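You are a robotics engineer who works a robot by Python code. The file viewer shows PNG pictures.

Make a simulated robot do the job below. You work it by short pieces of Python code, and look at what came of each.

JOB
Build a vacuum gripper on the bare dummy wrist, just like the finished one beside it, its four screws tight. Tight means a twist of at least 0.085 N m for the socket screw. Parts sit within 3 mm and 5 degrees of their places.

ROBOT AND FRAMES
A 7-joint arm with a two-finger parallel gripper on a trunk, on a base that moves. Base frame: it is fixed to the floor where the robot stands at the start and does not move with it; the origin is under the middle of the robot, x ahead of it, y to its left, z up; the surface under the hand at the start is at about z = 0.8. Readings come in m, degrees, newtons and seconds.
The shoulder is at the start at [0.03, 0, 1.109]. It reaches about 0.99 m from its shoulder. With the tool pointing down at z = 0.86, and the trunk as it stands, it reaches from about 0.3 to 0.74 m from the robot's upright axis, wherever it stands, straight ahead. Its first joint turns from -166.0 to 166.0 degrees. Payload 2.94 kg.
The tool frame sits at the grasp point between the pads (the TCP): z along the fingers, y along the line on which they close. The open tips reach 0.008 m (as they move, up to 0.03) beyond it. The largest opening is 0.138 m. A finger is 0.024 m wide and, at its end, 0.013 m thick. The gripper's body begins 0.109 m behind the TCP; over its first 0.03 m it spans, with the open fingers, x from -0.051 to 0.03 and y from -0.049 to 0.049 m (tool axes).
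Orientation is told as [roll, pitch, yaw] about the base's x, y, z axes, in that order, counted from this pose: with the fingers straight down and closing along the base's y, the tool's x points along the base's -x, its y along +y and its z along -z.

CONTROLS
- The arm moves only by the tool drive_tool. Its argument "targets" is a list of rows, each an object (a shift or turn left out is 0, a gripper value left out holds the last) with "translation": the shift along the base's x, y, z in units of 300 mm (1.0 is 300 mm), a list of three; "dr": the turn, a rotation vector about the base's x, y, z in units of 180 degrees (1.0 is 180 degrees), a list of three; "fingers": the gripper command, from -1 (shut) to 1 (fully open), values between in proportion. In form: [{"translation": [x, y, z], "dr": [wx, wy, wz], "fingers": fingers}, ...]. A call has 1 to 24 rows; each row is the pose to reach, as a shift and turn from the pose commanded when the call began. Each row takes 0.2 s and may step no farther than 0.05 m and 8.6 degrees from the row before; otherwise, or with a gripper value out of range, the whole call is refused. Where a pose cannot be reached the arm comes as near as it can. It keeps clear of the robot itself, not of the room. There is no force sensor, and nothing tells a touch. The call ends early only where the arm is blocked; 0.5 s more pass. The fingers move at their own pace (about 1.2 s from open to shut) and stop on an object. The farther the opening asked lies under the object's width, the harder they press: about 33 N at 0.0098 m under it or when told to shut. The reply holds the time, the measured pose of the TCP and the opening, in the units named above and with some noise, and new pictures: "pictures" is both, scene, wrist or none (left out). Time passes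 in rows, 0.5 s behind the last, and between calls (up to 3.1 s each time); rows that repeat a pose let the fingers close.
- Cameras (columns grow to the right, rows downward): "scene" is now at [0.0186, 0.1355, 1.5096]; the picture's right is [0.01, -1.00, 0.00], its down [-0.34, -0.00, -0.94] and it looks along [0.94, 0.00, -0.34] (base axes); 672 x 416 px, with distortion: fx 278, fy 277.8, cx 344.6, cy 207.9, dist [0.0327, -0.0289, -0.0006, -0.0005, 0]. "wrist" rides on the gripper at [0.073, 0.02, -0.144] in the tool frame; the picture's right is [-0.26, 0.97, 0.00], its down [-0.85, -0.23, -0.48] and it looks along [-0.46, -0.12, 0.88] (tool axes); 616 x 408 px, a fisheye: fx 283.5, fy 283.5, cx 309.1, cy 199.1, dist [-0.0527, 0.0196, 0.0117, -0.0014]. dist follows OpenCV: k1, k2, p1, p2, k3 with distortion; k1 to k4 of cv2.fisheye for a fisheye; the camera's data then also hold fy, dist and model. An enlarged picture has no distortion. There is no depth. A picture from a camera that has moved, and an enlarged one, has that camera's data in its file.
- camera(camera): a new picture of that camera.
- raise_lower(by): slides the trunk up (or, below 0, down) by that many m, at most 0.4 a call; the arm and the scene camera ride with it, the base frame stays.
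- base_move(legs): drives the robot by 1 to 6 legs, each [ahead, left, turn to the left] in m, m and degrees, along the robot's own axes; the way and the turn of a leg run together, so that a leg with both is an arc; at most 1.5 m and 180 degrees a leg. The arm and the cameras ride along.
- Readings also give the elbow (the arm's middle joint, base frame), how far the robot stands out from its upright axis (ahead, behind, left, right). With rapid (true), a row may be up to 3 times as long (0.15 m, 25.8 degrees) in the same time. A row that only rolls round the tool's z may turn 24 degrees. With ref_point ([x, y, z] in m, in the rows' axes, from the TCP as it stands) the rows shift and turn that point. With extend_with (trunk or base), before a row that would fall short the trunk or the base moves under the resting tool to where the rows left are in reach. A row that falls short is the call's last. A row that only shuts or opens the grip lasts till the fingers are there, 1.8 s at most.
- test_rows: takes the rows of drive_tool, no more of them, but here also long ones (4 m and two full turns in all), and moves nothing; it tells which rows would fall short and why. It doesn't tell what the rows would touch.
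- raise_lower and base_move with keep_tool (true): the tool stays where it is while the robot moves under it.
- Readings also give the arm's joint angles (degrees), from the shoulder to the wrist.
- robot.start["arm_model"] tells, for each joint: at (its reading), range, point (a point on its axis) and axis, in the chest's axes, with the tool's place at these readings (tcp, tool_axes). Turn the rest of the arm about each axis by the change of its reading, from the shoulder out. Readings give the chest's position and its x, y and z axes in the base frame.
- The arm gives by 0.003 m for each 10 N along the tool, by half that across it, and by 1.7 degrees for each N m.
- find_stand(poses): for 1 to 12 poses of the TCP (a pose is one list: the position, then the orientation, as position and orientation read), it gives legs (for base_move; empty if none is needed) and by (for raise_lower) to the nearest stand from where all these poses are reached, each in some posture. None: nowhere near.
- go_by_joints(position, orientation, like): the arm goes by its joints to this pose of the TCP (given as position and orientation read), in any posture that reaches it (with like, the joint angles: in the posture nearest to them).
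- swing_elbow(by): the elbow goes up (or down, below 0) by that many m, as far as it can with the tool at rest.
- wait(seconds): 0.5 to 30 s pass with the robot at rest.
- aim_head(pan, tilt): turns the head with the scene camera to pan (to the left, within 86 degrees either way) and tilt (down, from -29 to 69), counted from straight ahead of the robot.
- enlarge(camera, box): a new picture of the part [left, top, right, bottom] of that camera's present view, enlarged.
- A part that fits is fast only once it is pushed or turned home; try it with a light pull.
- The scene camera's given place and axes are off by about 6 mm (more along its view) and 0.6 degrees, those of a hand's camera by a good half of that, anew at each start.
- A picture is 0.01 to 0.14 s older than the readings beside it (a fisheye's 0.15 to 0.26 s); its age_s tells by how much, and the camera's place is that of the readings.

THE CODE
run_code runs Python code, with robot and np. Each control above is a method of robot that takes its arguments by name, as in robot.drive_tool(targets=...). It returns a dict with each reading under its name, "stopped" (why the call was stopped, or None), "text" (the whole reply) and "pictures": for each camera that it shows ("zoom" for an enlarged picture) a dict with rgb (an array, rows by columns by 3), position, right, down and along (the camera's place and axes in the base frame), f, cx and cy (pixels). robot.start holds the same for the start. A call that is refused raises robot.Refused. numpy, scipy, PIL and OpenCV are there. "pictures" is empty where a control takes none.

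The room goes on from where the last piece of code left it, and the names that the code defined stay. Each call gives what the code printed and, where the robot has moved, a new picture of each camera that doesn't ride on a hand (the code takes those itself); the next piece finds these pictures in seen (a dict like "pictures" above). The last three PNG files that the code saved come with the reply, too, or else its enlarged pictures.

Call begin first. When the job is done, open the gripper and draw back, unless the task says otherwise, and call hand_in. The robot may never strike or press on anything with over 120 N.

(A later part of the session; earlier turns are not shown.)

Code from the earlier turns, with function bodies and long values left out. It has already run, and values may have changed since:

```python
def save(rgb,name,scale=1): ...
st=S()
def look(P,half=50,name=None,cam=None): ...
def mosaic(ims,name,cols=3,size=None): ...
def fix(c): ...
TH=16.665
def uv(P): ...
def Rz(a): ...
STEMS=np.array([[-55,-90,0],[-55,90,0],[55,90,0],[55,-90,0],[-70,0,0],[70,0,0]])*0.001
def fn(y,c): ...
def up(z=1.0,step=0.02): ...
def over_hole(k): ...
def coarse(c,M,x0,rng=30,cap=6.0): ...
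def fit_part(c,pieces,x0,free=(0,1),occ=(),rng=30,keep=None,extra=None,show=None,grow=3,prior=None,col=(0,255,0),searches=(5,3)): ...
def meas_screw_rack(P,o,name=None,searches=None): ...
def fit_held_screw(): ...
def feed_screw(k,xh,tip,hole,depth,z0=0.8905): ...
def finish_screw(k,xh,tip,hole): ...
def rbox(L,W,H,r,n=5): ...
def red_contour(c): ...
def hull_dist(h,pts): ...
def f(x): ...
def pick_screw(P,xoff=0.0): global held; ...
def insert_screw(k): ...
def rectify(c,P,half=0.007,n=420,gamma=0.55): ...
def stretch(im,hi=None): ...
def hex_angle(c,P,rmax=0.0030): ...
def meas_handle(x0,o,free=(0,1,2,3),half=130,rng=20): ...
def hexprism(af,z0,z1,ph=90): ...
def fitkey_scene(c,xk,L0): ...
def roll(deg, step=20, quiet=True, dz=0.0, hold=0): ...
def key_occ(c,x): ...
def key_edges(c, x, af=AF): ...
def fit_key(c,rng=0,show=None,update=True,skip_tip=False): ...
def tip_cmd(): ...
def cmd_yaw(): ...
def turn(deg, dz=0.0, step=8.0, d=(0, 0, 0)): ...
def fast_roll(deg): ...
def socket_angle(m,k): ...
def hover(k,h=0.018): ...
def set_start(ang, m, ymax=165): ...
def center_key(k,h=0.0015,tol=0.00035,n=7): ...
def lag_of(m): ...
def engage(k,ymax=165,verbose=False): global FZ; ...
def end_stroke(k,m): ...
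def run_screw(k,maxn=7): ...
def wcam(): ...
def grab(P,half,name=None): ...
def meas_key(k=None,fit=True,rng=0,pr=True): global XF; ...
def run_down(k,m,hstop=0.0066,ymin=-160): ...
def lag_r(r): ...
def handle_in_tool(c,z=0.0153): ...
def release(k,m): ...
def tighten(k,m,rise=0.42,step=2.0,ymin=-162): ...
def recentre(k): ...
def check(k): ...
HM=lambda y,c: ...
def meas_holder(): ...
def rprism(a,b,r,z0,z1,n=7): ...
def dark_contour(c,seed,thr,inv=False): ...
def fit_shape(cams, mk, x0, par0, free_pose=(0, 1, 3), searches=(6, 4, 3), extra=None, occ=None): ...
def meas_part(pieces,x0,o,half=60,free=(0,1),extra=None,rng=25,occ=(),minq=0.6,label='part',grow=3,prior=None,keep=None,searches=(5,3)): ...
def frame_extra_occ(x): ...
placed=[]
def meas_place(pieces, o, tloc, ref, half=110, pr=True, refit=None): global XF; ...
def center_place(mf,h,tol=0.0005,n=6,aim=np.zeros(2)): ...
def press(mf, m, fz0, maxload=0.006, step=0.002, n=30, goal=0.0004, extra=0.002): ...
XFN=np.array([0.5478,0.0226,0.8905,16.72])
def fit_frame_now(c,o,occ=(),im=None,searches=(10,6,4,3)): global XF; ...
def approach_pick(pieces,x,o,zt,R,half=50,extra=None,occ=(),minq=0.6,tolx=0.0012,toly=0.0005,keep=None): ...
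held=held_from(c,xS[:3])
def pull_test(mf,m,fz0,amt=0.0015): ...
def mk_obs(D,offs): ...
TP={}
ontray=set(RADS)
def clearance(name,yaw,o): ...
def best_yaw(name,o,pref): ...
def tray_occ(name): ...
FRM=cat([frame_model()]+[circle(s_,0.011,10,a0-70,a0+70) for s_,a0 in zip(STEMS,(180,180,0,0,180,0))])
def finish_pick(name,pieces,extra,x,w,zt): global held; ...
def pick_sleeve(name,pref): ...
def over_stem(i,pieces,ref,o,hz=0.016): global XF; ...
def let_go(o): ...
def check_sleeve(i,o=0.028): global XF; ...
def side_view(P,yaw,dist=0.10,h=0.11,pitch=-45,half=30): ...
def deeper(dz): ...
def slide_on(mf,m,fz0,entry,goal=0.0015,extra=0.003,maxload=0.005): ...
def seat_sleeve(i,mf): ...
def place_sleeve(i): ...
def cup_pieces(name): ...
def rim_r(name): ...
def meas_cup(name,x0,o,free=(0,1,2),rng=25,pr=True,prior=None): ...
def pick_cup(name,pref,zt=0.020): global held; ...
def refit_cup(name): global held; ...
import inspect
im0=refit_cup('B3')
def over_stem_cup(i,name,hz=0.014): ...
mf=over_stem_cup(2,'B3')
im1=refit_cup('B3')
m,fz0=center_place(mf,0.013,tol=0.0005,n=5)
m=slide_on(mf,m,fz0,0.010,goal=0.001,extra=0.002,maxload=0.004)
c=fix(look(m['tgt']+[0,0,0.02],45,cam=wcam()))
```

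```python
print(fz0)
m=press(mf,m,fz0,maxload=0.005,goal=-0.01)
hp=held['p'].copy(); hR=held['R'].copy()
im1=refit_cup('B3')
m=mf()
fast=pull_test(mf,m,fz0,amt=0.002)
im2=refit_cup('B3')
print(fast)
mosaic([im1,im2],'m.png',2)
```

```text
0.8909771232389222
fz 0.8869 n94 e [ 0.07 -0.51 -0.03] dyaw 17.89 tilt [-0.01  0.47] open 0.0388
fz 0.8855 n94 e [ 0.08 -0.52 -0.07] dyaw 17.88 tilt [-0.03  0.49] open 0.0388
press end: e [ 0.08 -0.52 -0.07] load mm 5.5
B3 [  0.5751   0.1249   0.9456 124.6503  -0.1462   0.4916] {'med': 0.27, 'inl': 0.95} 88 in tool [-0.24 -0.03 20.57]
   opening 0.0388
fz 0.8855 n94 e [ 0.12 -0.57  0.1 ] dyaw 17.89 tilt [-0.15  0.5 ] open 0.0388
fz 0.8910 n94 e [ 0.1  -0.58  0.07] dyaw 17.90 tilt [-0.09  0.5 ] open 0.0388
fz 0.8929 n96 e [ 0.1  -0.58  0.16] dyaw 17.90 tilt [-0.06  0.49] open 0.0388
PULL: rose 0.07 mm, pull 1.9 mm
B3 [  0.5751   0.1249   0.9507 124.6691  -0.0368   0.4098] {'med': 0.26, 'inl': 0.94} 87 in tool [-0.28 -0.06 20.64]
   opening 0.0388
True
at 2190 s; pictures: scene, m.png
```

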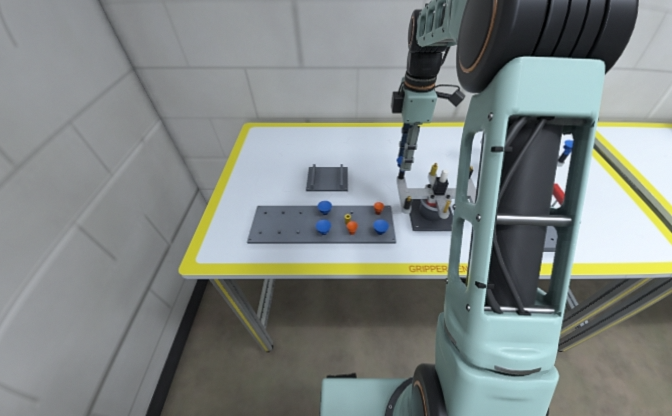

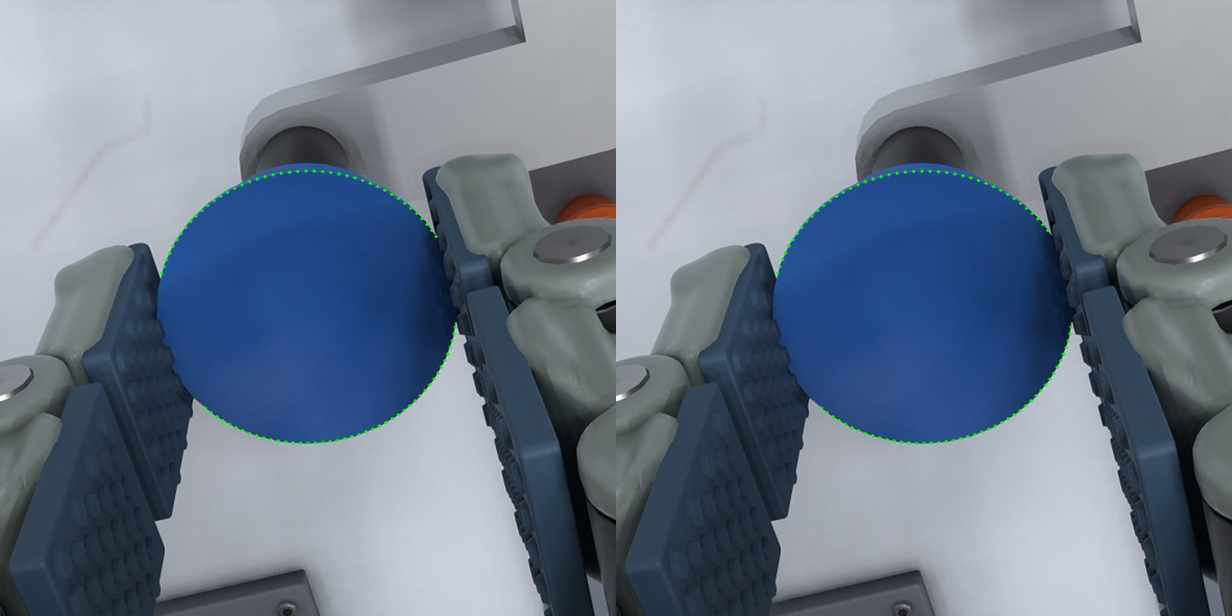

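```python
def cup_done(name,i):
    let_go(2*rim_r(name)+0.012)
    for p in cup_pieces(name): placed.append(p+STEMS[i]+[0,0,0.060])
    c=fix(grab(XFN[:3]+Rz(XFN[3])@STEMS[i]+[0,0,0.05],100)); return c['rgb']
imr=cup_done('B3',2)
for n in ['B4','B2','B1','O1','O2']:
    print(n,[best_yaw(n,2*rim_r(n)+0.012,p) for p in (TH,TH+90,TH-90)])
save(imr,'m.png')
```

```text
opening 0.0522
B4 yaw 16.665 clearance 23.3
B4 yaw 61.66499999999999 clearance 16.6
B4 yaw -28.335000000000008 clearance 16.5
B4 [np.float64(16.665), np.float64(61.66499999999999), np.float64(-28.335000000000008)]
B2 yaw 16.665 clearance 18.7
B2 yaw 61.66499999999999 clearance 16.6
B2 yaw -28.335000000000008 clearance 16.5
B2 [np.float64(16.665), np.float64(61.66499999999999), np.float64(-28.335000000000008)]
B1 yaw 16.665 clearance 18.8
B1 yaw 106.66499999999999 clearance 13.8
B1 yaw -73.33500000000001 clearance 13.8
B1 [np.float64(16.665), np.float64(106.66499999999999), np.float64(-73.33500000000001)]
O1 yaw 21.665 clearance 15.9
O1 yaw 51.66499999999999 clearance 14.8
O1 yaw 16.664999999999992 clearance 13.8
O1 [np.float64(21.665), np.float64(51.66499999999999), np.float64(16.664999999999992)]
O2 yaw 16.665 clearance 39.6
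O2 yaw 106.66499999999999 clearance 13.8
O2 yaw -73.33500000000001 clearance 13.8
O2 [np.float64(16.665), np.float64(106.66499999999999), np.float64(-73.33500000000001)]
at 2193 s; pictures: scene, m.png
```

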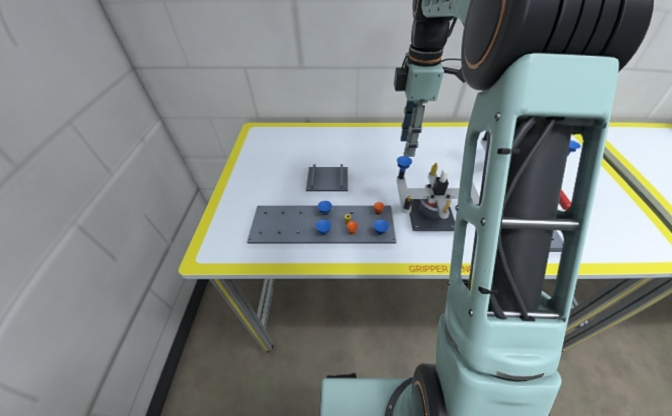

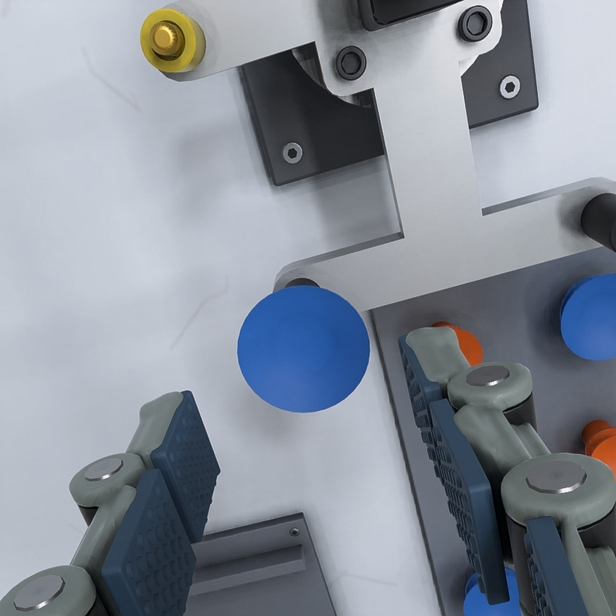

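```python
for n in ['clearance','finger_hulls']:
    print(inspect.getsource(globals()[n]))
print(uv(XFN[:3]), [np.round(uv(XFN[:3]+Rz(XFN[3])@s),4) for s in STEMS])
print(type(FRM), [np.shape(a) for a in FRM] if isinstance(FRM,(list,tuple)) else FRM.shape)
print({k:np.round(uv(v),4) for k,v in TP.items()})
```

```text
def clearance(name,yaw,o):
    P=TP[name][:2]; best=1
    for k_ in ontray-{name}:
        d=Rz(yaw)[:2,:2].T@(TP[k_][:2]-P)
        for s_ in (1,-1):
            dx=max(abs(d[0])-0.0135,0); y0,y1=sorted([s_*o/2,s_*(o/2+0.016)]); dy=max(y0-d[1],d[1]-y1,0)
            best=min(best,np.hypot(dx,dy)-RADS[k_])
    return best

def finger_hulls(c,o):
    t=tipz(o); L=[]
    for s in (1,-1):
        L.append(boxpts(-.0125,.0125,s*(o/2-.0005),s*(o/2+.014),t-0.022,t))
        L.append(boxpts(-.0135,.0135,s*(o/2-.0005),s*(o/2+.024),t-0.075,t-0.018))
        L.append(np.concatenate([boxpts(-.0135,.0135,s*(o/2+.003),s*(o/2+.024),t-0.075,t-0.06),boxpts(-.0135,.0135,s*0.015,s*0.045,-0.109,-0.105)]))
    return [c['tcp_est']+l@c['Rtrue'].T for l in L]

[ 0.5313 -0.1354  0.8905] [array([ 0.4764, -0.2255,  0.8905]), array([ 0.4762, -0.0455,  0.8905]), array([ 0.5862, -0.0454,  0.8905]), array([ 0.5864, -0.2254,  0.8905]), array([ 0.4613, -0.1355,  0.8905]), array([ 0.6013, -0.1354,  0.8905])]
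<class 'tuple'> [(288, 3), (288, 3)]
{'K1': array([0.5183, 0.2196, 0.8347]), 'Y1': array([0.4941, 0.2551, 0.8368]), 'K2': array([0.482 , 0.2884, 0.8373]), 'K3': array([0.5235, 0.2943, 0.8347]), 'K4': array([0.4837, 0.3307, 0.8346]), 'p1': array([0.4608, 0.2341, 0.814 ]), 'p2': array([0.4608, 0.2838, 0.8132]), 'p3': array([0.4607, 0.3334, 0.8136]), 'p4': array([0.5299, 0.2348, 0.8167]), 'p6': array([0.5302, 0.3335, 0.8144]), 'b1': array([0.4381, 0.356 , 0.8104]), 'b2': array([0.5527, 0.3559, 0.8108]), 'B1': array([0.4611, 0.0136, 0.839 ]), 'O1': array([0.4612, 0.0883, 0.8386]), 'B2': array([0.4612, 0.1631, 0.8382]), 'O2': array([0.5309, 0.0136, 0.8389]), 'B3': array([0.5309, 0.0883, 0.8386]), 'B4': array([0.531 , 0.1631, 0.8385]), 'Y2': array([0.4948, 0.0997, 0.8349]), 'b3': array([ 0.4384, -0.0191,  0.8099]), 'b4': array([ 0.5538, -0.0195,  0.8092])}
at 2193 s; pictures: none, as the robot has not moved
```

```python
ims=pick_cup('O2',TH+90)
print(held)
mosaic(list(ims),'m.png',2)
```

```text
O2 yaw 106.66499999999999 clearance 13.8
t 2195.4 pos [0.5047, 0.164, 1.0441] ori [0.2, 0.4, 106.3] open 0.0401 J [-1.3, 19.0, 3.7, 86.8, -1.5, 74.5, -84.4] stopped None
t 2197.9 pos [0.5039, 0.1675, 0.8909] ori [0.2, 0.4, 106.3] open 0.0401 J [-1.3, 28.0, 3.9, 99.9, -2.7, 52.3, -83.2] stopped None
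O2 [0.5047 0.1649 0.839  0.    ] {'med': 0.17, 'inl': 0.98} 120 in tool [ 0.23  0.1  51.62]
O2 [0.506  0.1655 0.8382 0.    ] {'med': 0.19, 'inl': 1.0} 120 in tool [-0.05 -1.54 20.79]
O2 [0.5052 0.1653 0.8383 0.    ] {'med': 0.21, 'inl': 0.99} 120 in tool [-0.03  0.33 20.17]
opening 0.0319
opening 0.0275
O2 [ 0.5055  0.1652  0.8387  0.     -0.4446  0.2842] {'med': 0.21, 'inl': 1.0} 75 in tool [ 0.1   0.02 19.76]
O2 [ 0.5055  0.1653  0.8546 -0.0125 -0.4141  0.2417] {'med': 0.05, 'inl': 0.99} 75 in tool [ 0.06  0.02 19.84]
   opening 0.0275
{'p': array([0.0001, 0.    , 0.0198]), 'R': array([[ 0.2907, -0.9568, -0.0082],
       [-0.9568, -0.2906, -0.0028],
       [ 0.0003,  0.0086, -1.    ]])}
at 2207 s; pictures: scene, m.png
```

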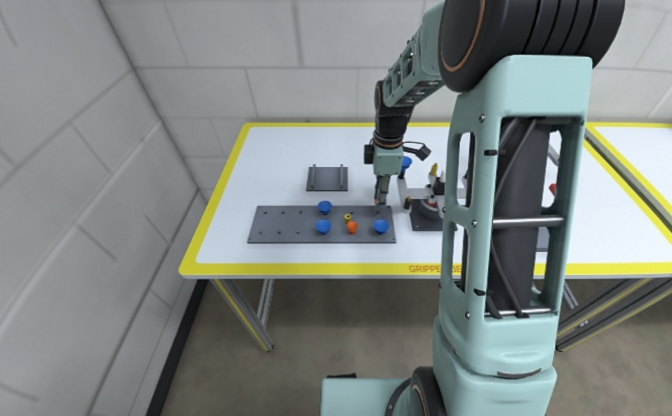

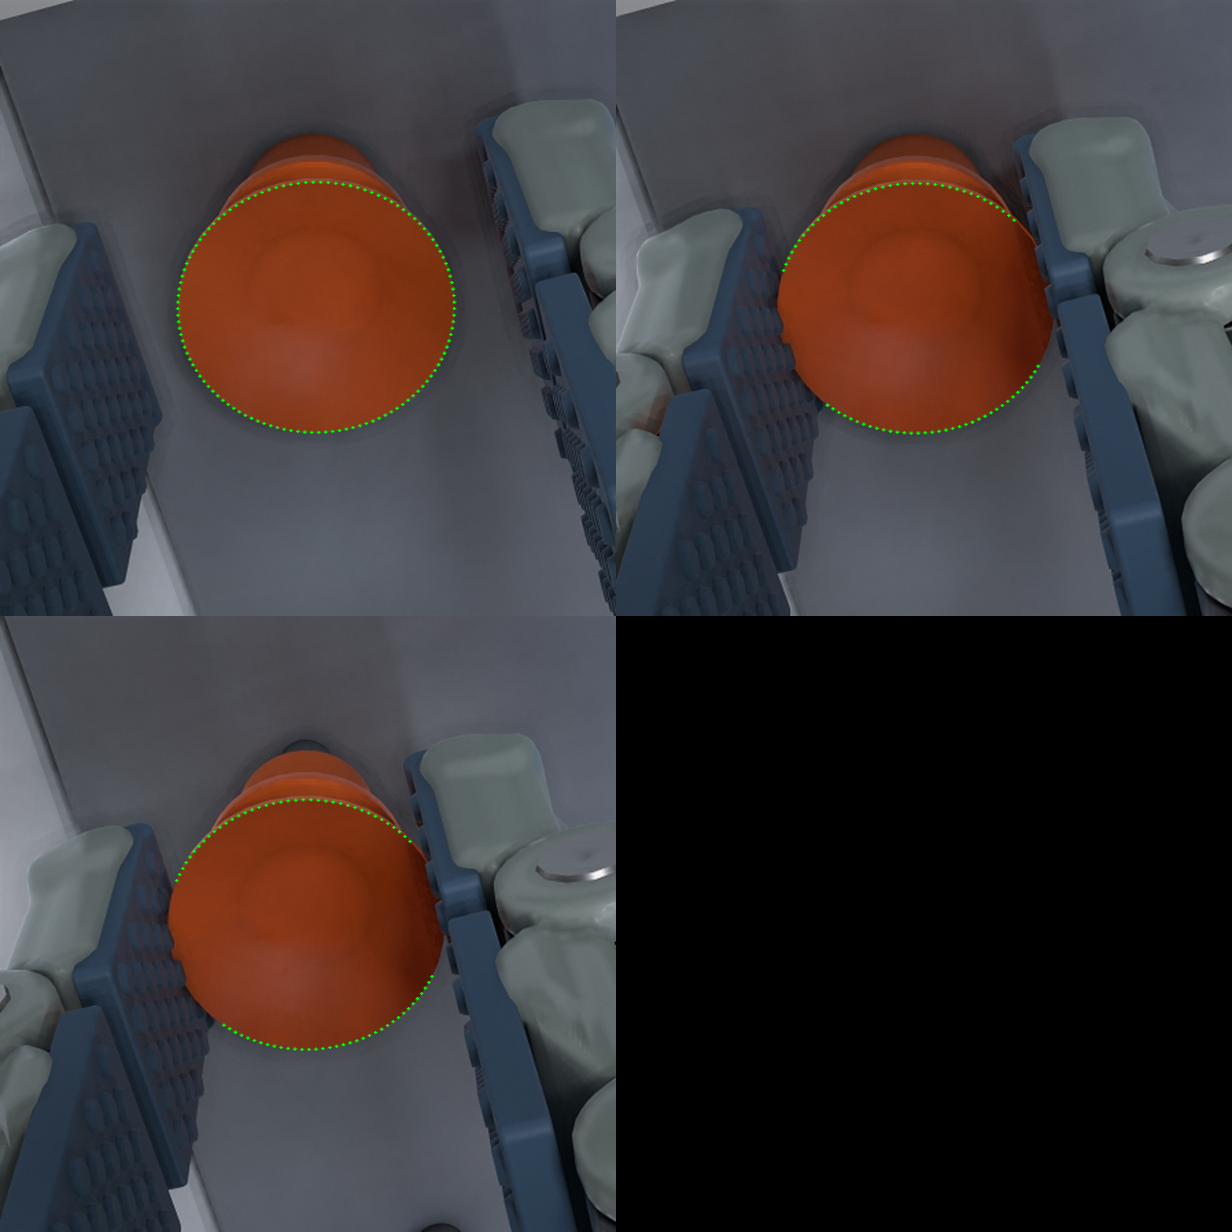

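```python
def cup_over(name,i):
    up(1.04); mf=over_stem_cup(i,name)
    im=refit_cup(name); m=mf()
    print('tilt',m['xh'][4:])
    return mf,im,m
def cup_slide(mf):
    m,fz0=center_place(mf,0.013,tol=0.0005,n=5)
    m=slide_on(mf,m,fz0,0.010,goal=0.001,extra=0.002,maxload=0.004)
    return m,fz0
mf,im1,m=cup_over('O2',5)
assert np.abs(m['xh'][4:]).max()<1.5
m,fz0=cup_slide(mf)
c=fix(look(m['tgt']+[0,0,0.02],45,cam=wcam()))
mosaic([im1,m['im'],c['rgb']],'m.png',2)
```

```text
t 2213.0 pos [0.6142, 0.0423, 1.0428] ori [-0.1, -0.1, 16.5] open 0.0275 J [2.6, 33.2, -15.0, 66.1, 8.2, 81.6, -16.2] stopped None
t 2214.6 pos [0.6141, 0.0444, 0.9929] ori [-0.1, -0.1, 16.5] open 0.0275 J [2.4, 34.4, -14.5, 72.2, 8.4, 74.2, -16.5] stopped None
O2 [  0.6144   0.0429   0.9752 -90.3168  -1.0731  -0.2961] {'med': 0.23, 'inl': 0.92} 74 in tool [ 0.4   0.13 19.1 ]
   opening 0.0275
fz 0.8912 n152 e [-2.33  0.54 23.93] dyaw -17.01 tilt [-1.08 -0.3 ] open 0.0275
tilt [-1.0756 -0.2961]
fz 0.8912 n155 e [-2.34  0.54 23.93] dyaw -17.01 tilt [-1.08 -0.29] open 0.0275
fz 0.8908 n151 e [-0.31 -0.9  13.46] dyaw -17.02 tilt [-1.15 -0.27] open 0.0275
fz 0.8907 n151 e [ 0.74 -0.62 13.53] dyaw -17.03 tilt [-1.09 -0.25] open 0.0275
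fz 0.8907 n151 e [ 0.38  0.47 13.58] dyaw -17.03 tilt [-1.06 -0.37] open 0.0275
fz 0.8896 n151 e [-0.62  0.17 14.64] dyaw -17.01 tilt [-1.04 -0.35] open 0.0275
fz 0.8901 n151 e [ 0.4   0.38 12.54] dyaw -17.03 tilt [-1.03 -0.29] open 0.0275
fz 0.8902 n150 e [-0.68 -0.7  10.39] dyaw -17.03 tilt [-1.05 -0.28] open 0.0275
fz 0.8903 n150 e [-0.35 -0.52 10.36] dyaw -17.02 tilt [-1.22 -0.27] open 0.0275
fz 0.8887 n149 e [0.16 0.15 9.91] dyaw -17.05 tilt [-1.2  -0.38] open 0.0275
caught on the tip, backing off
fz 0.8909 n150 e [-0.09  1.13 10.72] dyaw -17.02 tilt [-1.26 -0.22] open 0.0275
fz 0.8909 n149 e [ 0.15  0.26 10.69] dyaw -17.02 tilt [-1.21 -0.29] open 0.0275
fz 0.8899 n149 e [-0.02  0.29  9.76] dyaw -17.02 tilt [-1.24 -0.4 ] open 0.0275
fz 0.8904 n149 e [-0.12  0.1   7.26] dyaw -17.03 tilt [-1.47 -0.31] open 0.0275
fz 0.8906 n148 e [-0.14  0.21  5.05] dyaw -17.03 tilt [-1.34 -0.4 ] open 0.0275
fz 0.8896 n145 e [-0.18  0.12  2.97] dyaw -17.02 tilt [-1.35 -0.31] open 0.0275
fz 0.8898 n146 e [-0.12 -0.06  1.3 ] dyaw -17.03 tilt [-1.38 -0.24] open 0.0275
fz 0.8881 n143 e [-0.33  0.06  1.52] dyaw -17.03 tilt [-1.04 -0.24] open 0.0275
fz 0.8866 n146 e [-0.36  0.04  1.51] dyaw -17.01 tilt [-1.11 -0.2 ] open 0.0275
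fz 0.8852 n144 e [-0.44  0.11  1.41] dyaw -17.00 tilt [-0.94 -0.29] open 0.0275
slide end: e [-0.44  0.11  1.41] load mm 5.4
at 2236 s; pictures: scene, m.png
```

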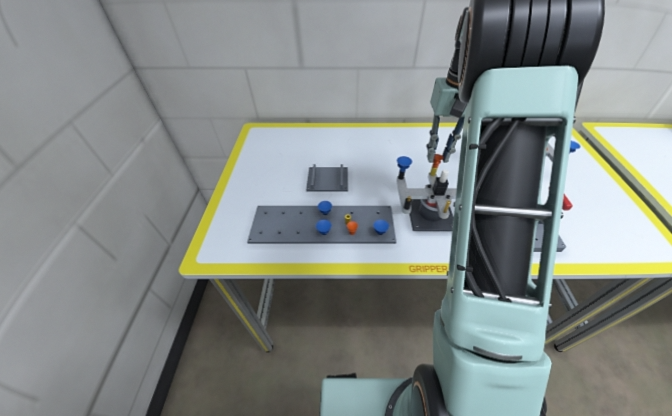

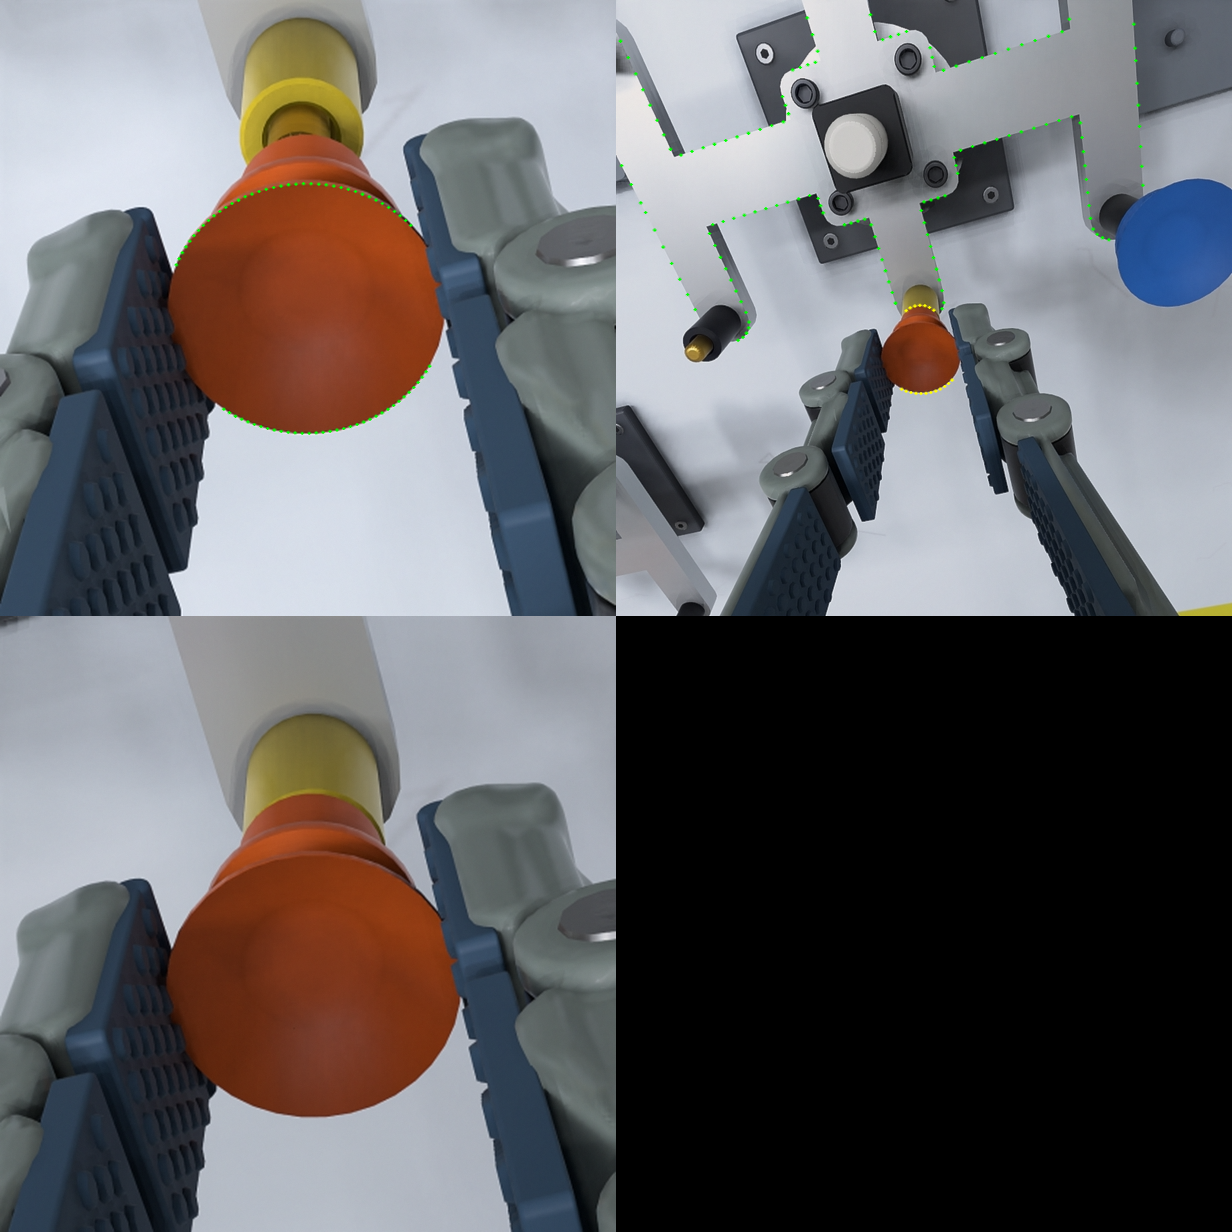

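```python
fast=pull_test(mf,m,fz0,amt=0.002)
im2=refit_cup('O2'); print(fast)
if fast:
    imr=cup_done('O2',5); mosaic([im2,imr],'m.png',2)
```

```text
fz 0.8906 n147 e [-0.54  0.12  1.38] dyaw -16.95 tilt [-1.32 -0.39] open 0.0275
fz 0.8925 n148 e [-0.61  0.09  1.4 ] dyaw -16.95 tilt [-1.41 -0.41] open 0.0275
PULL: rose -0.01 mm, pull 2.0 mm
O2 [  0.6171   0.0422   0.9515 -90.3615  -2.6334  -0.7475] {'med': 0.24, 'inl': 0.91} 74 in tool [ 0.35  0.11 19.21]
   opening 0.0275
True
opening 0.0393
at 2243 s; pictures: scene, m.png
```

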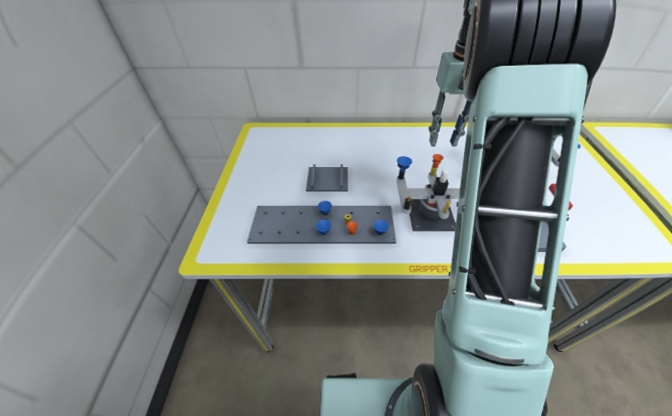

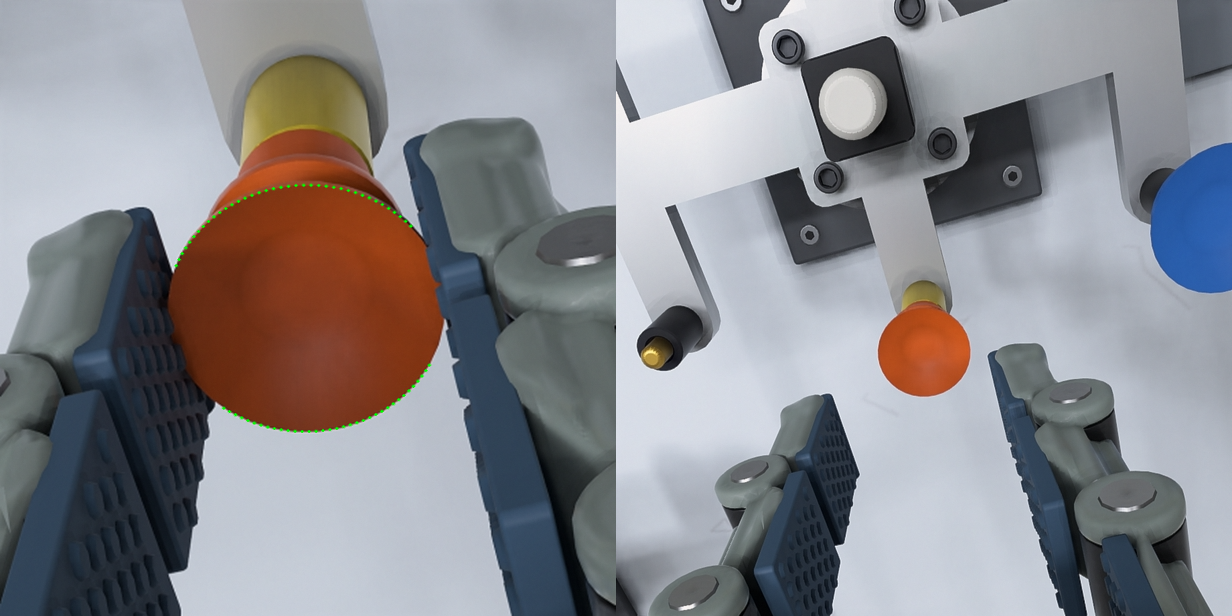

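```python
ims=pick_cup('B1',TH+90)
mf,im1,m=cup_over('B1',1)
mosaic([ims[0],ims[2],im1,m['im']],'m.png',2)
```

```text
B1 yaw 106.66499999999999 clearance 52.4
t 2246.8 pos [0.4371, 0.1448, 1.0447] ori [0.2, 0.4, 106.4] open 0.0514 J [-1.4, 8.1, 3.8, 101.4, -0.8, 70.8, -84.2] stopped None
t 2249.3 pos [0.437, 0.1451, 0.8902] ori [0.2, 0.4, 106.4] open 0.0514 J [-3.5, 18.7, 1.7, 114.7, -1.1, 46.9, -83.9] stopped None
B1 [0.4384 0.1463 0.8384 0.    ] {'med': 0.24, 'inl': 0.89} 120 in tool [-1.07 -1.24 52.16]
B1 [0.4372 0.1451 0.8386 0.    ] {'med': 0.24, 'inl': 0.89} 120 in tool [ 0.9   1.54 19.88]
B1 [0.4381 0.1457 0.8386 0.    ] {'med': 0.3, 'inl': 0.88} 120 in tool [-0.05 -0.53 19.93]
opening 0.0432
opening 0.0397
B1 [ 0.4377  0.1455  0.8389  0.     -0.4401  0.6263] {'med': 0.23, 'inl': 0.89} 89 in tool [ 0.01 -0.13 19.66]
B1 [ 0.4377  0.1456  0.8546  0.0594 -0.4558  0.3146] {'med': 0.24, 'inl': 0.95} 88 in tool [-0.13 -0.1  19.92]
   opening 0.0397
t 2262.3 pos [0.467, 0.0905, 1.0428] ori [-0.1, 0.2, 106.6] open 0.0397 J [3.0, 9.9, -0.1, 99.2, -0.2, 70.9, -92.9] stopped None
t 2264.0 pos [0.4695, 0.0935, 0.9943] ori [-0.1, 0.2, 106.6] open 0.0397 J [3.0, 12.5, 0.0, 104.1, -0.2, 63.4, -92.7] stopped None
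B1 [ 0.4694  0.0929  0.9744 -0.3051 -0.7276  0.1537] {'med': 0.21, 'inl': 0.93} 88 in tool [-0.17 -0.09 20.04]
   opening 0.0397
fz 0.8903 n116 e [-0.5  -0.16 24.04] dyaw -16.93 tilt [-0.73  0.15] open 0.0397
tilt [-0.7276  0.1537]
at 2266 s; pictures: scene, m.png
```

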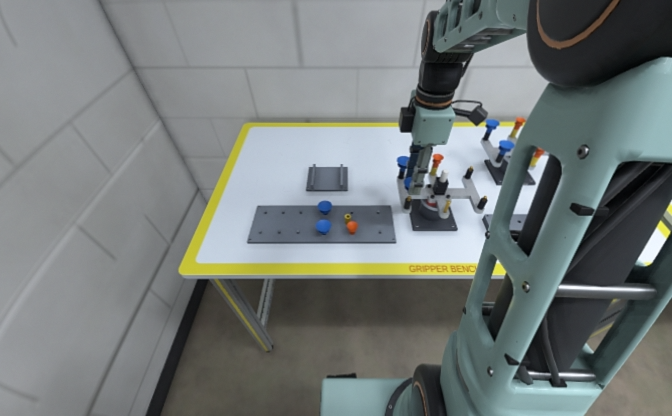

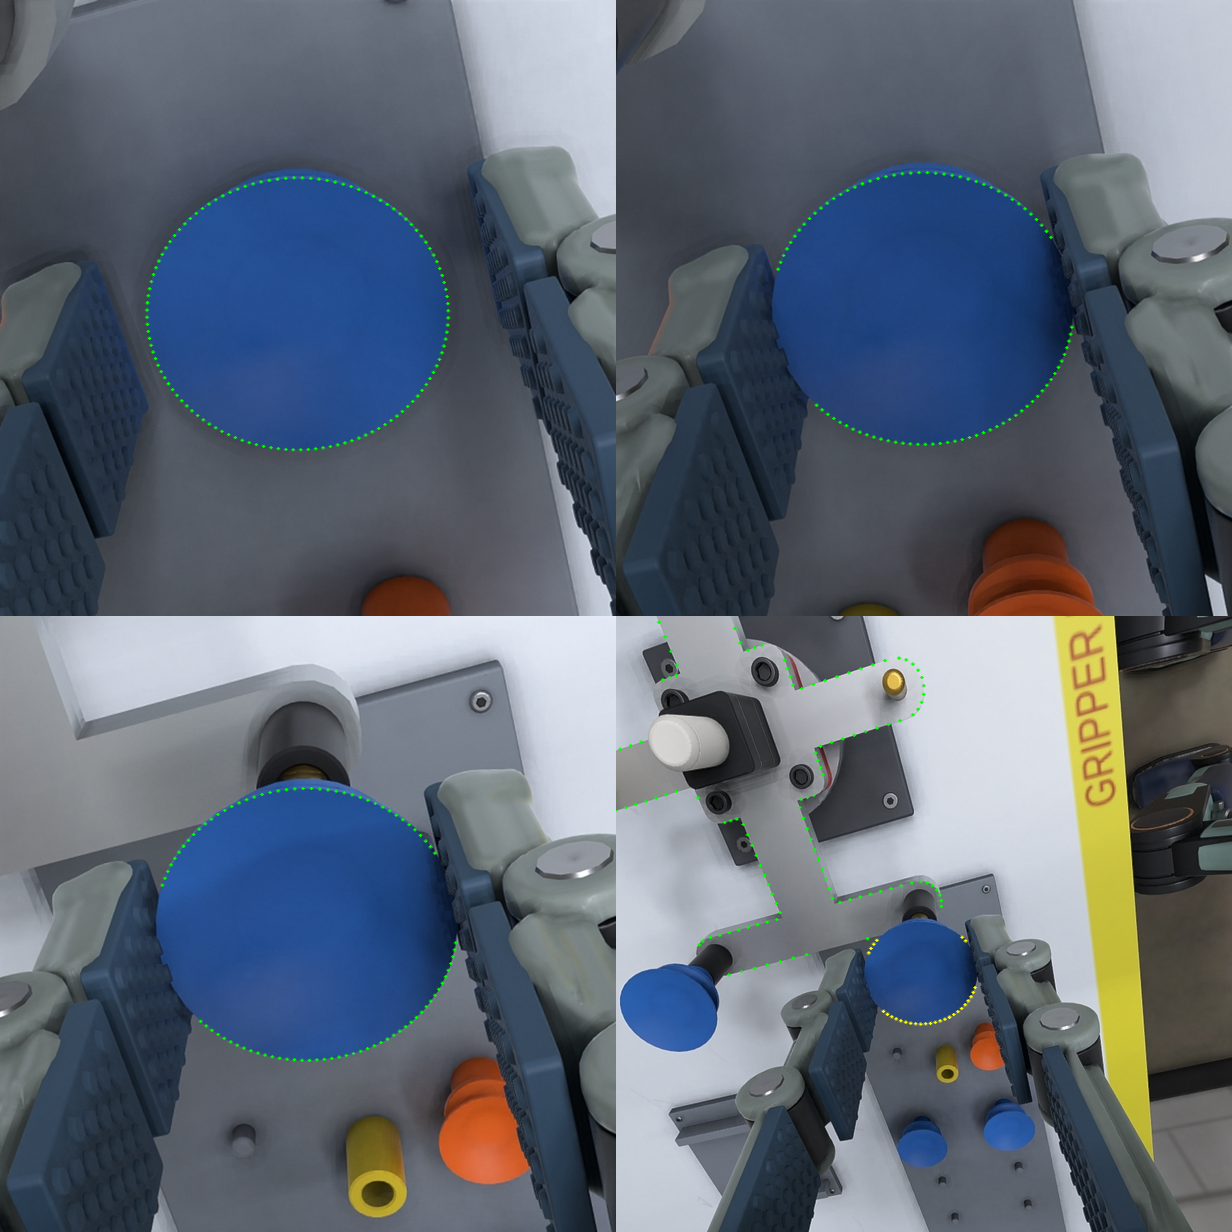

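```python
def cup_seat(name,i,mf):
    m,fz0=cup_slide(mf)
    if m['e'][2]>0.0025: save(m['im'],'bad.png'); raise RuntimeError('cup not down')
    m=press(mf,m,fz0,maxload=0.0048,goal=-0.01)
    im1=refit_cup(name); m=mf()
    fast=pull_test(mf,m,fz0,amt=0.002)
    im2=refit_cup(name); print('fast',fast)
    if not fast: save(im2,'bad.png'); raise RuntimeError('not fast')
    return im2,cup_done(name,i)
ims=cup_seat('B1',1,mf)
mosaic(list(ims),'m.png',2)
```

```text
fz 0.8904 n118 e [-0.5  -0.15 23.98] dyaw -16.93 tilt [-0.73  0.16] open 0.0397
fz 0.8909 n110 e [-0.28  0.2  12.5 ] dyaw -16.92 tilt [-0.67  0.18] open 0.0397
fz 0.8898 n109 e [-0.24  0.27 11.55] dyaw -16.91 tilt [-0.73  0.2 ] open 0.0397
fz 0.8900 n109 e [ 0.13 -0.76  9.34] dyaw -16.92 tilt [-0.64  0.17] open 0.0397
fz 0.8895 n107 e [ 0.16 -0.63  7.9 ] dyaw -16.90 tilt [-0.59  0.2 ] open 0.0397
fz 0.8896 n108 e [-0.22 -0.15  5.77] dyaw -16.91 tilt [-0.8  -0.02] open 0.0397
fz 0.8904 n107 e [-0.17 -0.18  1.23] dyaw -16.90 tilt [-0.67  0.13] open 0.0397
fz 0.8901 n103 e [ 0.03 -0.5  -0.02] dyaw -16.90 tilt [-0.52 -0.16] open 0.0397
fz 0.8886 n104 e [ 0.05 -0.55  0.  ] dyaw -16.90 tilt [-0.54 -0.17] open 0.0397
slide end: e [ 0.05 -0.55  0.  ] load mm 2.0
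fz 0.8871 n104 e [ 0.05 -0.57  0.  ] dyaw -16.90 tilt [-0.61 -0.21] open 0.0397
fz 0.8856 n105 e [ 0.06 -0.6  -0.02] dyaw -16.89 tilt [-0.57 -0.23] open 0.0397
press end: e [ 0.06 -0.6  -0.02] load mm 5.0
B1 [ 0.4701  0.0937  0.9457 -0.4067 -0.1102 -0.0206] {'med': 0.23, 'inl': 0.9} 88 in tool [-0.15 -0.08 20.01]
   opening 0.0397
fz 0.8857 n104 e [-0.06 -0.37 -0.02] dyaw -16.88 tilt [-0.11 -0.02] open 0.0397
fz 0.8906 n105 e [-0.09 -0.39  0.03] dyaw -16.87 tilt [-0.1   0.01] open 0.0397
fz 0.8926 n107 e [-0.07 -0.41  0.04] dyaw -16.88 tilt [-0.16  0.01] open 0.0397
PULL: rose 0.06 mm, pull 1.9 mm
B1 [ 0.4701  0.0937  0.9504 -0.3932 -0.1978  0.0074] {'med': 0.24, 'inl': 0.9} 88 in tool [-0.11 -0.09 19.94]
   opening 0.0397
fast True
opening 0.0522
at 2285 s; pictures: scene, m.png
```

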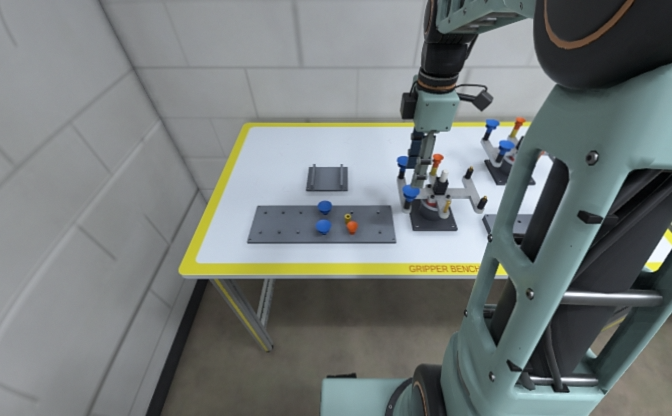

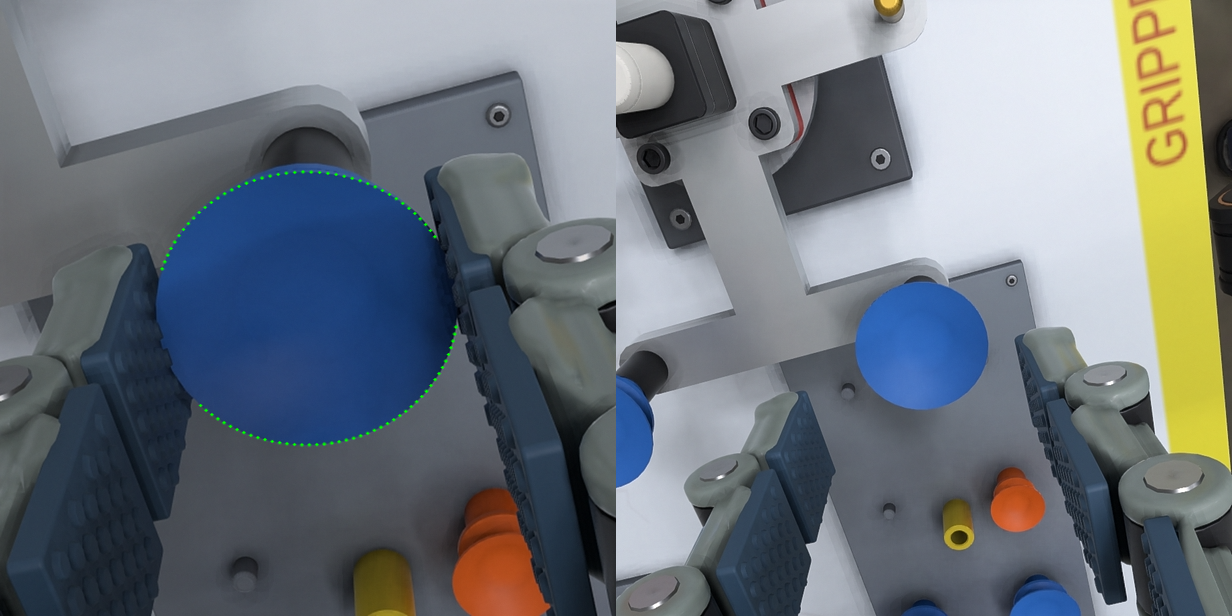

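```python
ims=pick_cup('B4',TH)
mf,im1,m=cup_over('B4',3)
mosaic([ims[0],ims[2],im1,m['im']],'m.png',2)
```

```text
B4 yaw 16.665 clearance 23.3
t 2289.9 pos [0.461, 0.3079, 1.0437] ori [0.2, 0.0, 16.5] open 0.0522 J [-22.6, 24.0, -3.1, 79.4, 1.5, 76.6, 19.7] stopped None
t 2292.5 pos [0.4635, 0.3078, 0.8917] ori [0.1, 0.1, 16.5] open 0.0522 J [-23.8, 32.4, -4.8, 92.5, 3.3, 55.3, 18.1] stopped None
B4 [0.4601 0.3102 0.8387 0.    ] {'med': 0.25, 'inl': 0.99} 120 in tool [ 0.97  2.12 52.02]
B4 [0.4601 0.3103 0.8382 0.    ] {'med': 0.23, 'inl': 0.98} 120 in tool [-0.1   0.03 20.49]
opening 0.0431
opening 0.0394
B4 [ 0.4601  0.3102  0.8378  0.      0.1038 -0.61  ] {'med': 0.25, 'inl': 0.93} 87 in tool [-0.11 -0.08 20.85]
B4 [ 0.4604  0.3103  0.8533  0.0665  0.0304 -1.0424] {'med': 0.24, 'inl': 0.97} 89 in tool [-0.34 -0.12 21.38]
   opening 0.0394
t 2306.3 pos [0.6278, -0.0477, 1.043] ori [-0.2, 0.1, -73.3] open 0.0394 J [5.8, 37.2, -26.9, 61.7, 15.9, 84.6, 60.8] stopped None
t 2308.0 pos [0.6264, -0.0475, 0.9943] ori [-0.2, 0.1, -73.3] open 0.0394 J [5.2, 38.0, -26.3, 68.2, 16.3, 77.5, 59.9] stopped None
B4 [  0.6263  -0.0476   0.9747 -89.8663  -0.4067  -1.0667] {'med': 0.23, 'inl': 0.91} 89 in tool [-0.19 -0.06 21.  ]
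   opening 0.0394
fz 0.8903 n103 e [-0.45  0.21 24.42] dyaw -16.37 tilt [-0.41 -1.07] open 0.0394
tilt [-0.4067 -1.0694]
at 2310 s; pictures: scene, m.png
```

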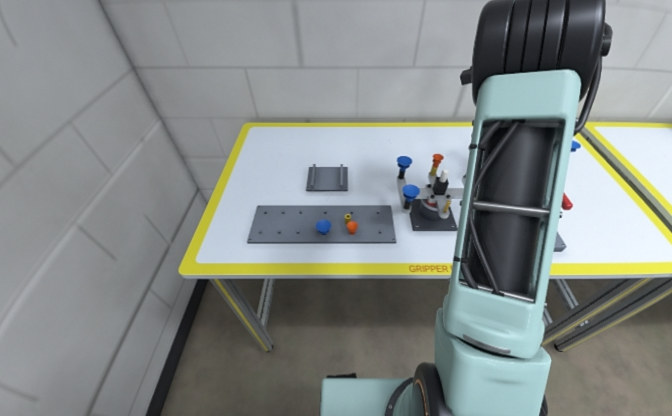

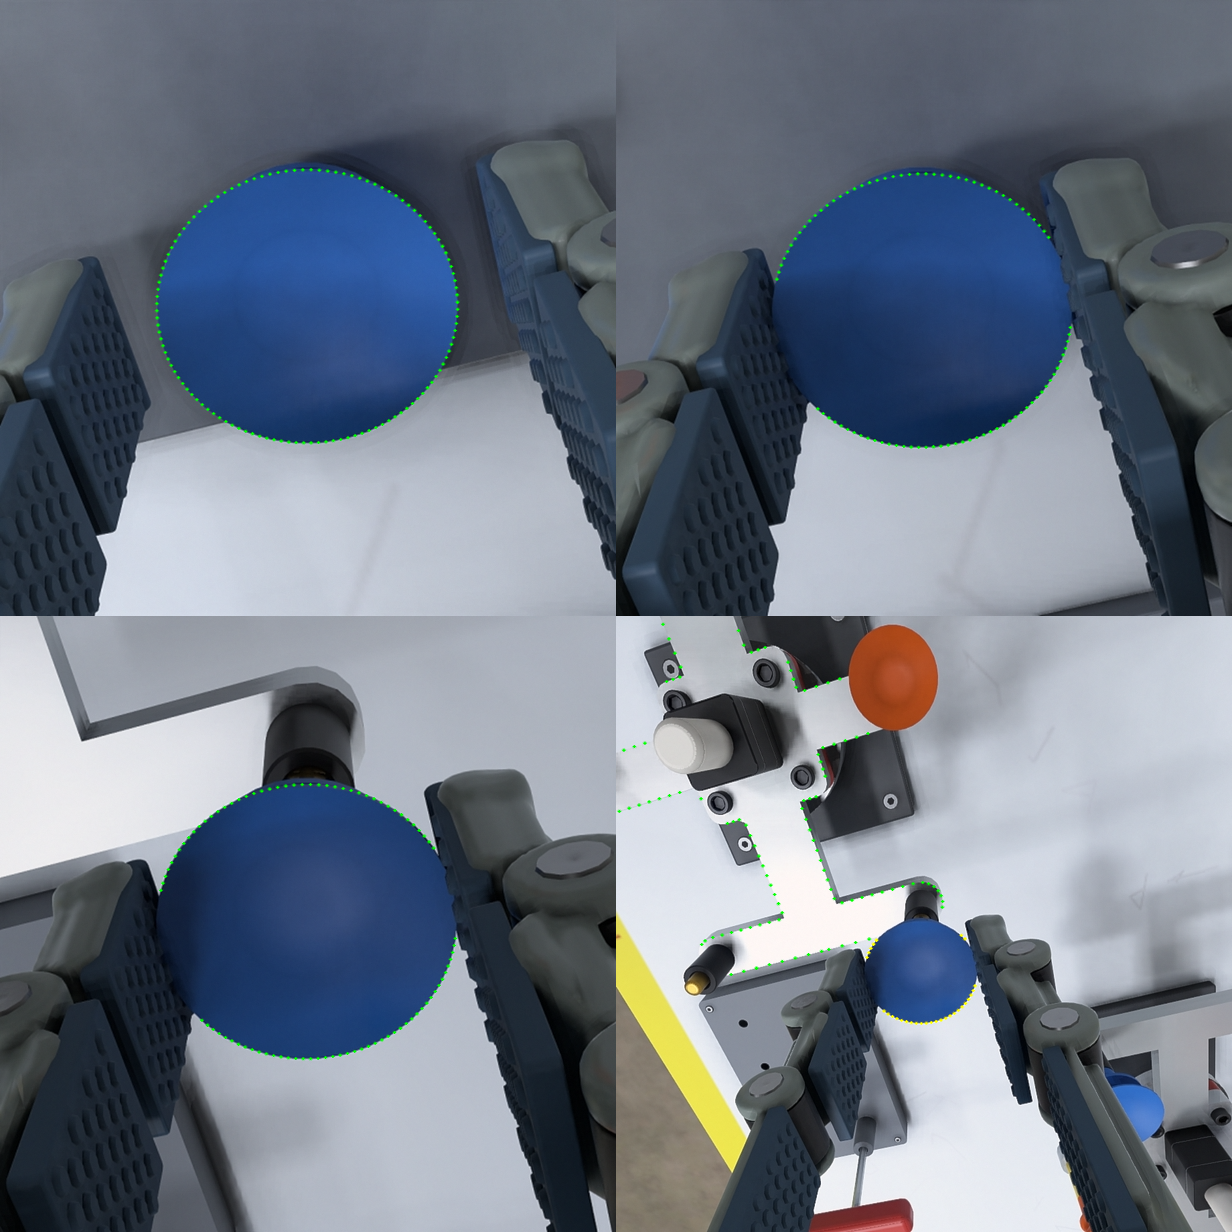

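```python
ims=cup_seat('B4',3,mf)
mosaic(list(ims),'m.png',2)
```

```text
fz 0.8903 n101 e [-0.47  0.2  24.37] dyaw -16.38 tilt [-0.41 -1.07] open 0.0394
fz 0.8904 n95 e [-0.31  0.22 12.92] dyaw -16.37 tilt [-0.34 -1.  ] open 0.0394
fz 0.8908 n93 e [ 0.03 -0.75 10.56] dyaw -16.37 tilt [-0.38 -1.03] open 0.0394
fz 0.8902 n92 e [-0.23  0.32  9.11] dyaw -16.36 tilt [-0.45 -1.12] open 0.0394
fz 0.8901 n92 e [-0.14 -0.11  7.24] dyaw -16.38 tilt [-0.31 -0.99] open 0.0394
fz 0.8895 n90 e [-0.17  0.12  5.8 ] dyaw -16.39 tilt [-0.24 -1.27] open 0.0394
fz 0.8905 n90 e [-0.3   0.6   1.01] dyaw -16.36 tilt [-0.38 -1.12] open 0.0394
fz 0.8903 n88 e [ 0.04  0.51 -0.29] dyaw -16.39 tilt [-0.49 -1.09] open 0.0394
fz 0.8888 n87 e [-0.03 -0.04 -0.25] dyaw -16.40 tilt [-0.21 -0.95] open 0.0394
fz 0.8873 n87 e [-0.02 -0.14 -0.28] dyaw -16.43 tilt [-0.23 -0.99] open 0.0394
slide end: e [-0.02 -0.14 -0.28] load mm 3.1
fz 0.8858 n88 e [ 0.02 -0.27 -0.3 ] dyaw -16.41 tilt [-0.17 -0.99] open 0.0394
fz 0.8844 n87 e [ 0.04 -0.31 -0.31] dyaw -16.43 tilt [-0.16 -1.03] open 0.0394
press end: e [ 0.04 -0.31 -0.31] load mm 6.0
B4 [  0.6271  -0.048    0.9442 -89.811   -0.149   -0.7687] {'med': 0.24, 'inl': 0.92} 88 in tool [-0.14 -0.08 20.85]
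   opening 0.0394
fz 0.8843 n90 e [ 0.02 -0.15 -0.14] dyaw -16.44 tilt [-0.15 -0.77] open 0.0394
fz 0.8904 n89 e [-0.03 -0.11 -0.16] dyaw -16.45 tilt [-0.16 -0.73] open 0.0394
fz 0.8924 n89 e [-0.03 -0.08 -0.15] dyaw -16.44 tilt [-0.19 -0.69] open 0.0394
PULL: rose -0.01 mm, pull 2.0 mm
B4 [  0.6271  -0.048    0.9499 -89.7921  -0.1163  -0.8142] {'med': 0.24, 'inl': 0.92} 88 in tool [-0.18 -0.06 20.92]
   opening 0.0394
fast True
opening 0.0523
at 2330 s; pictures: scene, m.png
```

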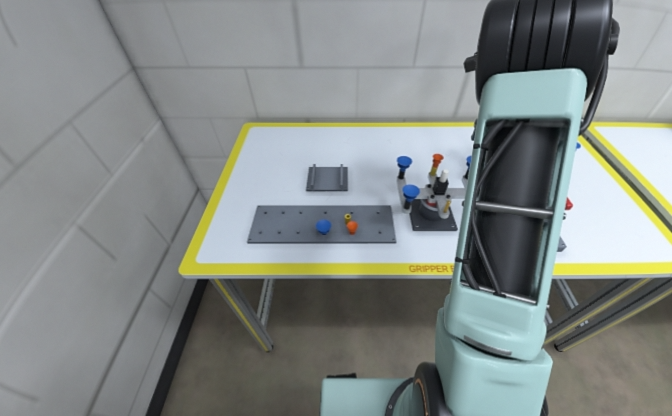

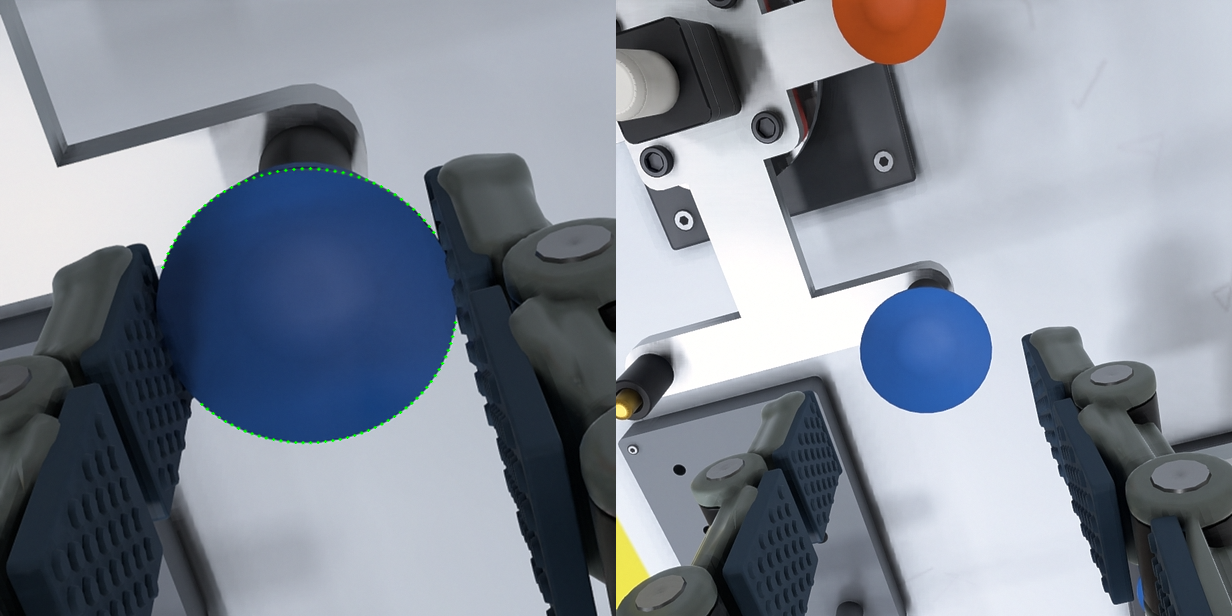

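```python
ims=pick_cup('B2',TH)
mf,im1,m=cup_over('B2',0)
mosaic([ims[0],ims[2],im1,m['im']],'m.png',2)
```

```text
B2 yaw 16.665 clearance 18.7
t 2334.5 pos [0.3945, 0.2885, 1.044] ori [0.2, -0.1, 16.6] open 0.0523 J [-26.9, 13.7, -4.0, 94.1, 1.2, 72.1, 22.7] stopped None
t 2337.1 pos [0.3962, 0.2864, 0.8902] ori [0.2, -0.1, 16.6] open 0.0523 J [-26.0, 23.6, -3.3, 107.4, 2.0, 49.0, 21.8] stopped None
B2 [0.3943 0.2896 0.8387 0.    ] {'med': 0.25, 'inl': 0.97} 120 in tool [ 0.31  1.46 51.83]
B2 [0.3939 0.2886 0.8385 0.    ] {'med': 0.26, 'inl': 0.97} 120 in tool [ 0.64 -0.71 20.19]
B2 [0.3935 0.2879 0.8383 0.    ] {'med': 0.25, 'inl': 0.96} 120 in tool [ 0.65 -0.69 20.32]
opening 0.0432
opening 0.0398
B2 [ 0.3934  0.2885  0.8383  0.      0.7318 -0.6372] {'med': 0.24, 'inl': 0.93} 90 in tool [ 0.63 -0.05 20.24]
B2 [ 0.3937  0.2886  0.8539 -0.0103  0.2533 -0.0424] {'med': 0.21, 'inl': 0.9} 87 in tool [ 0.32 -0.11 20.65]
   opening 0.0398
t 2352.4 pos [0.5202, -0.0773, 1.0439] ori [0.0, 0.2, -73.4] open 0.0398 J [0.4, 19.2, -31.4, 89.5, 10.4, 74.3, 56.9] stopped None
t 2354.1 pos [0.5208, -0.0787, 0.9952] ori [0.0, 0.2, -73.4] open 0.0398 J [0.9, 21.4, -30.7, 94.8, 11.8, 67.1, 55.6] stopped None
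B2 [  0.521   -0.0792   0.9747 -89.9214   0.5273  -0.4292] {'med': 0.25, 'inl': 0.91} 88 in tool [ 0.44 -0.05 20.61]
   opening 0.0398
fz 0.8901 n106 e [-1.26  1.07 24.6 ] dyaw -16.70 tilt [ 0.53 -0.43] open 0.0398
tilt [ 0.5273 -0.4292]
at 2356 s; pictures: scene, m.png
```

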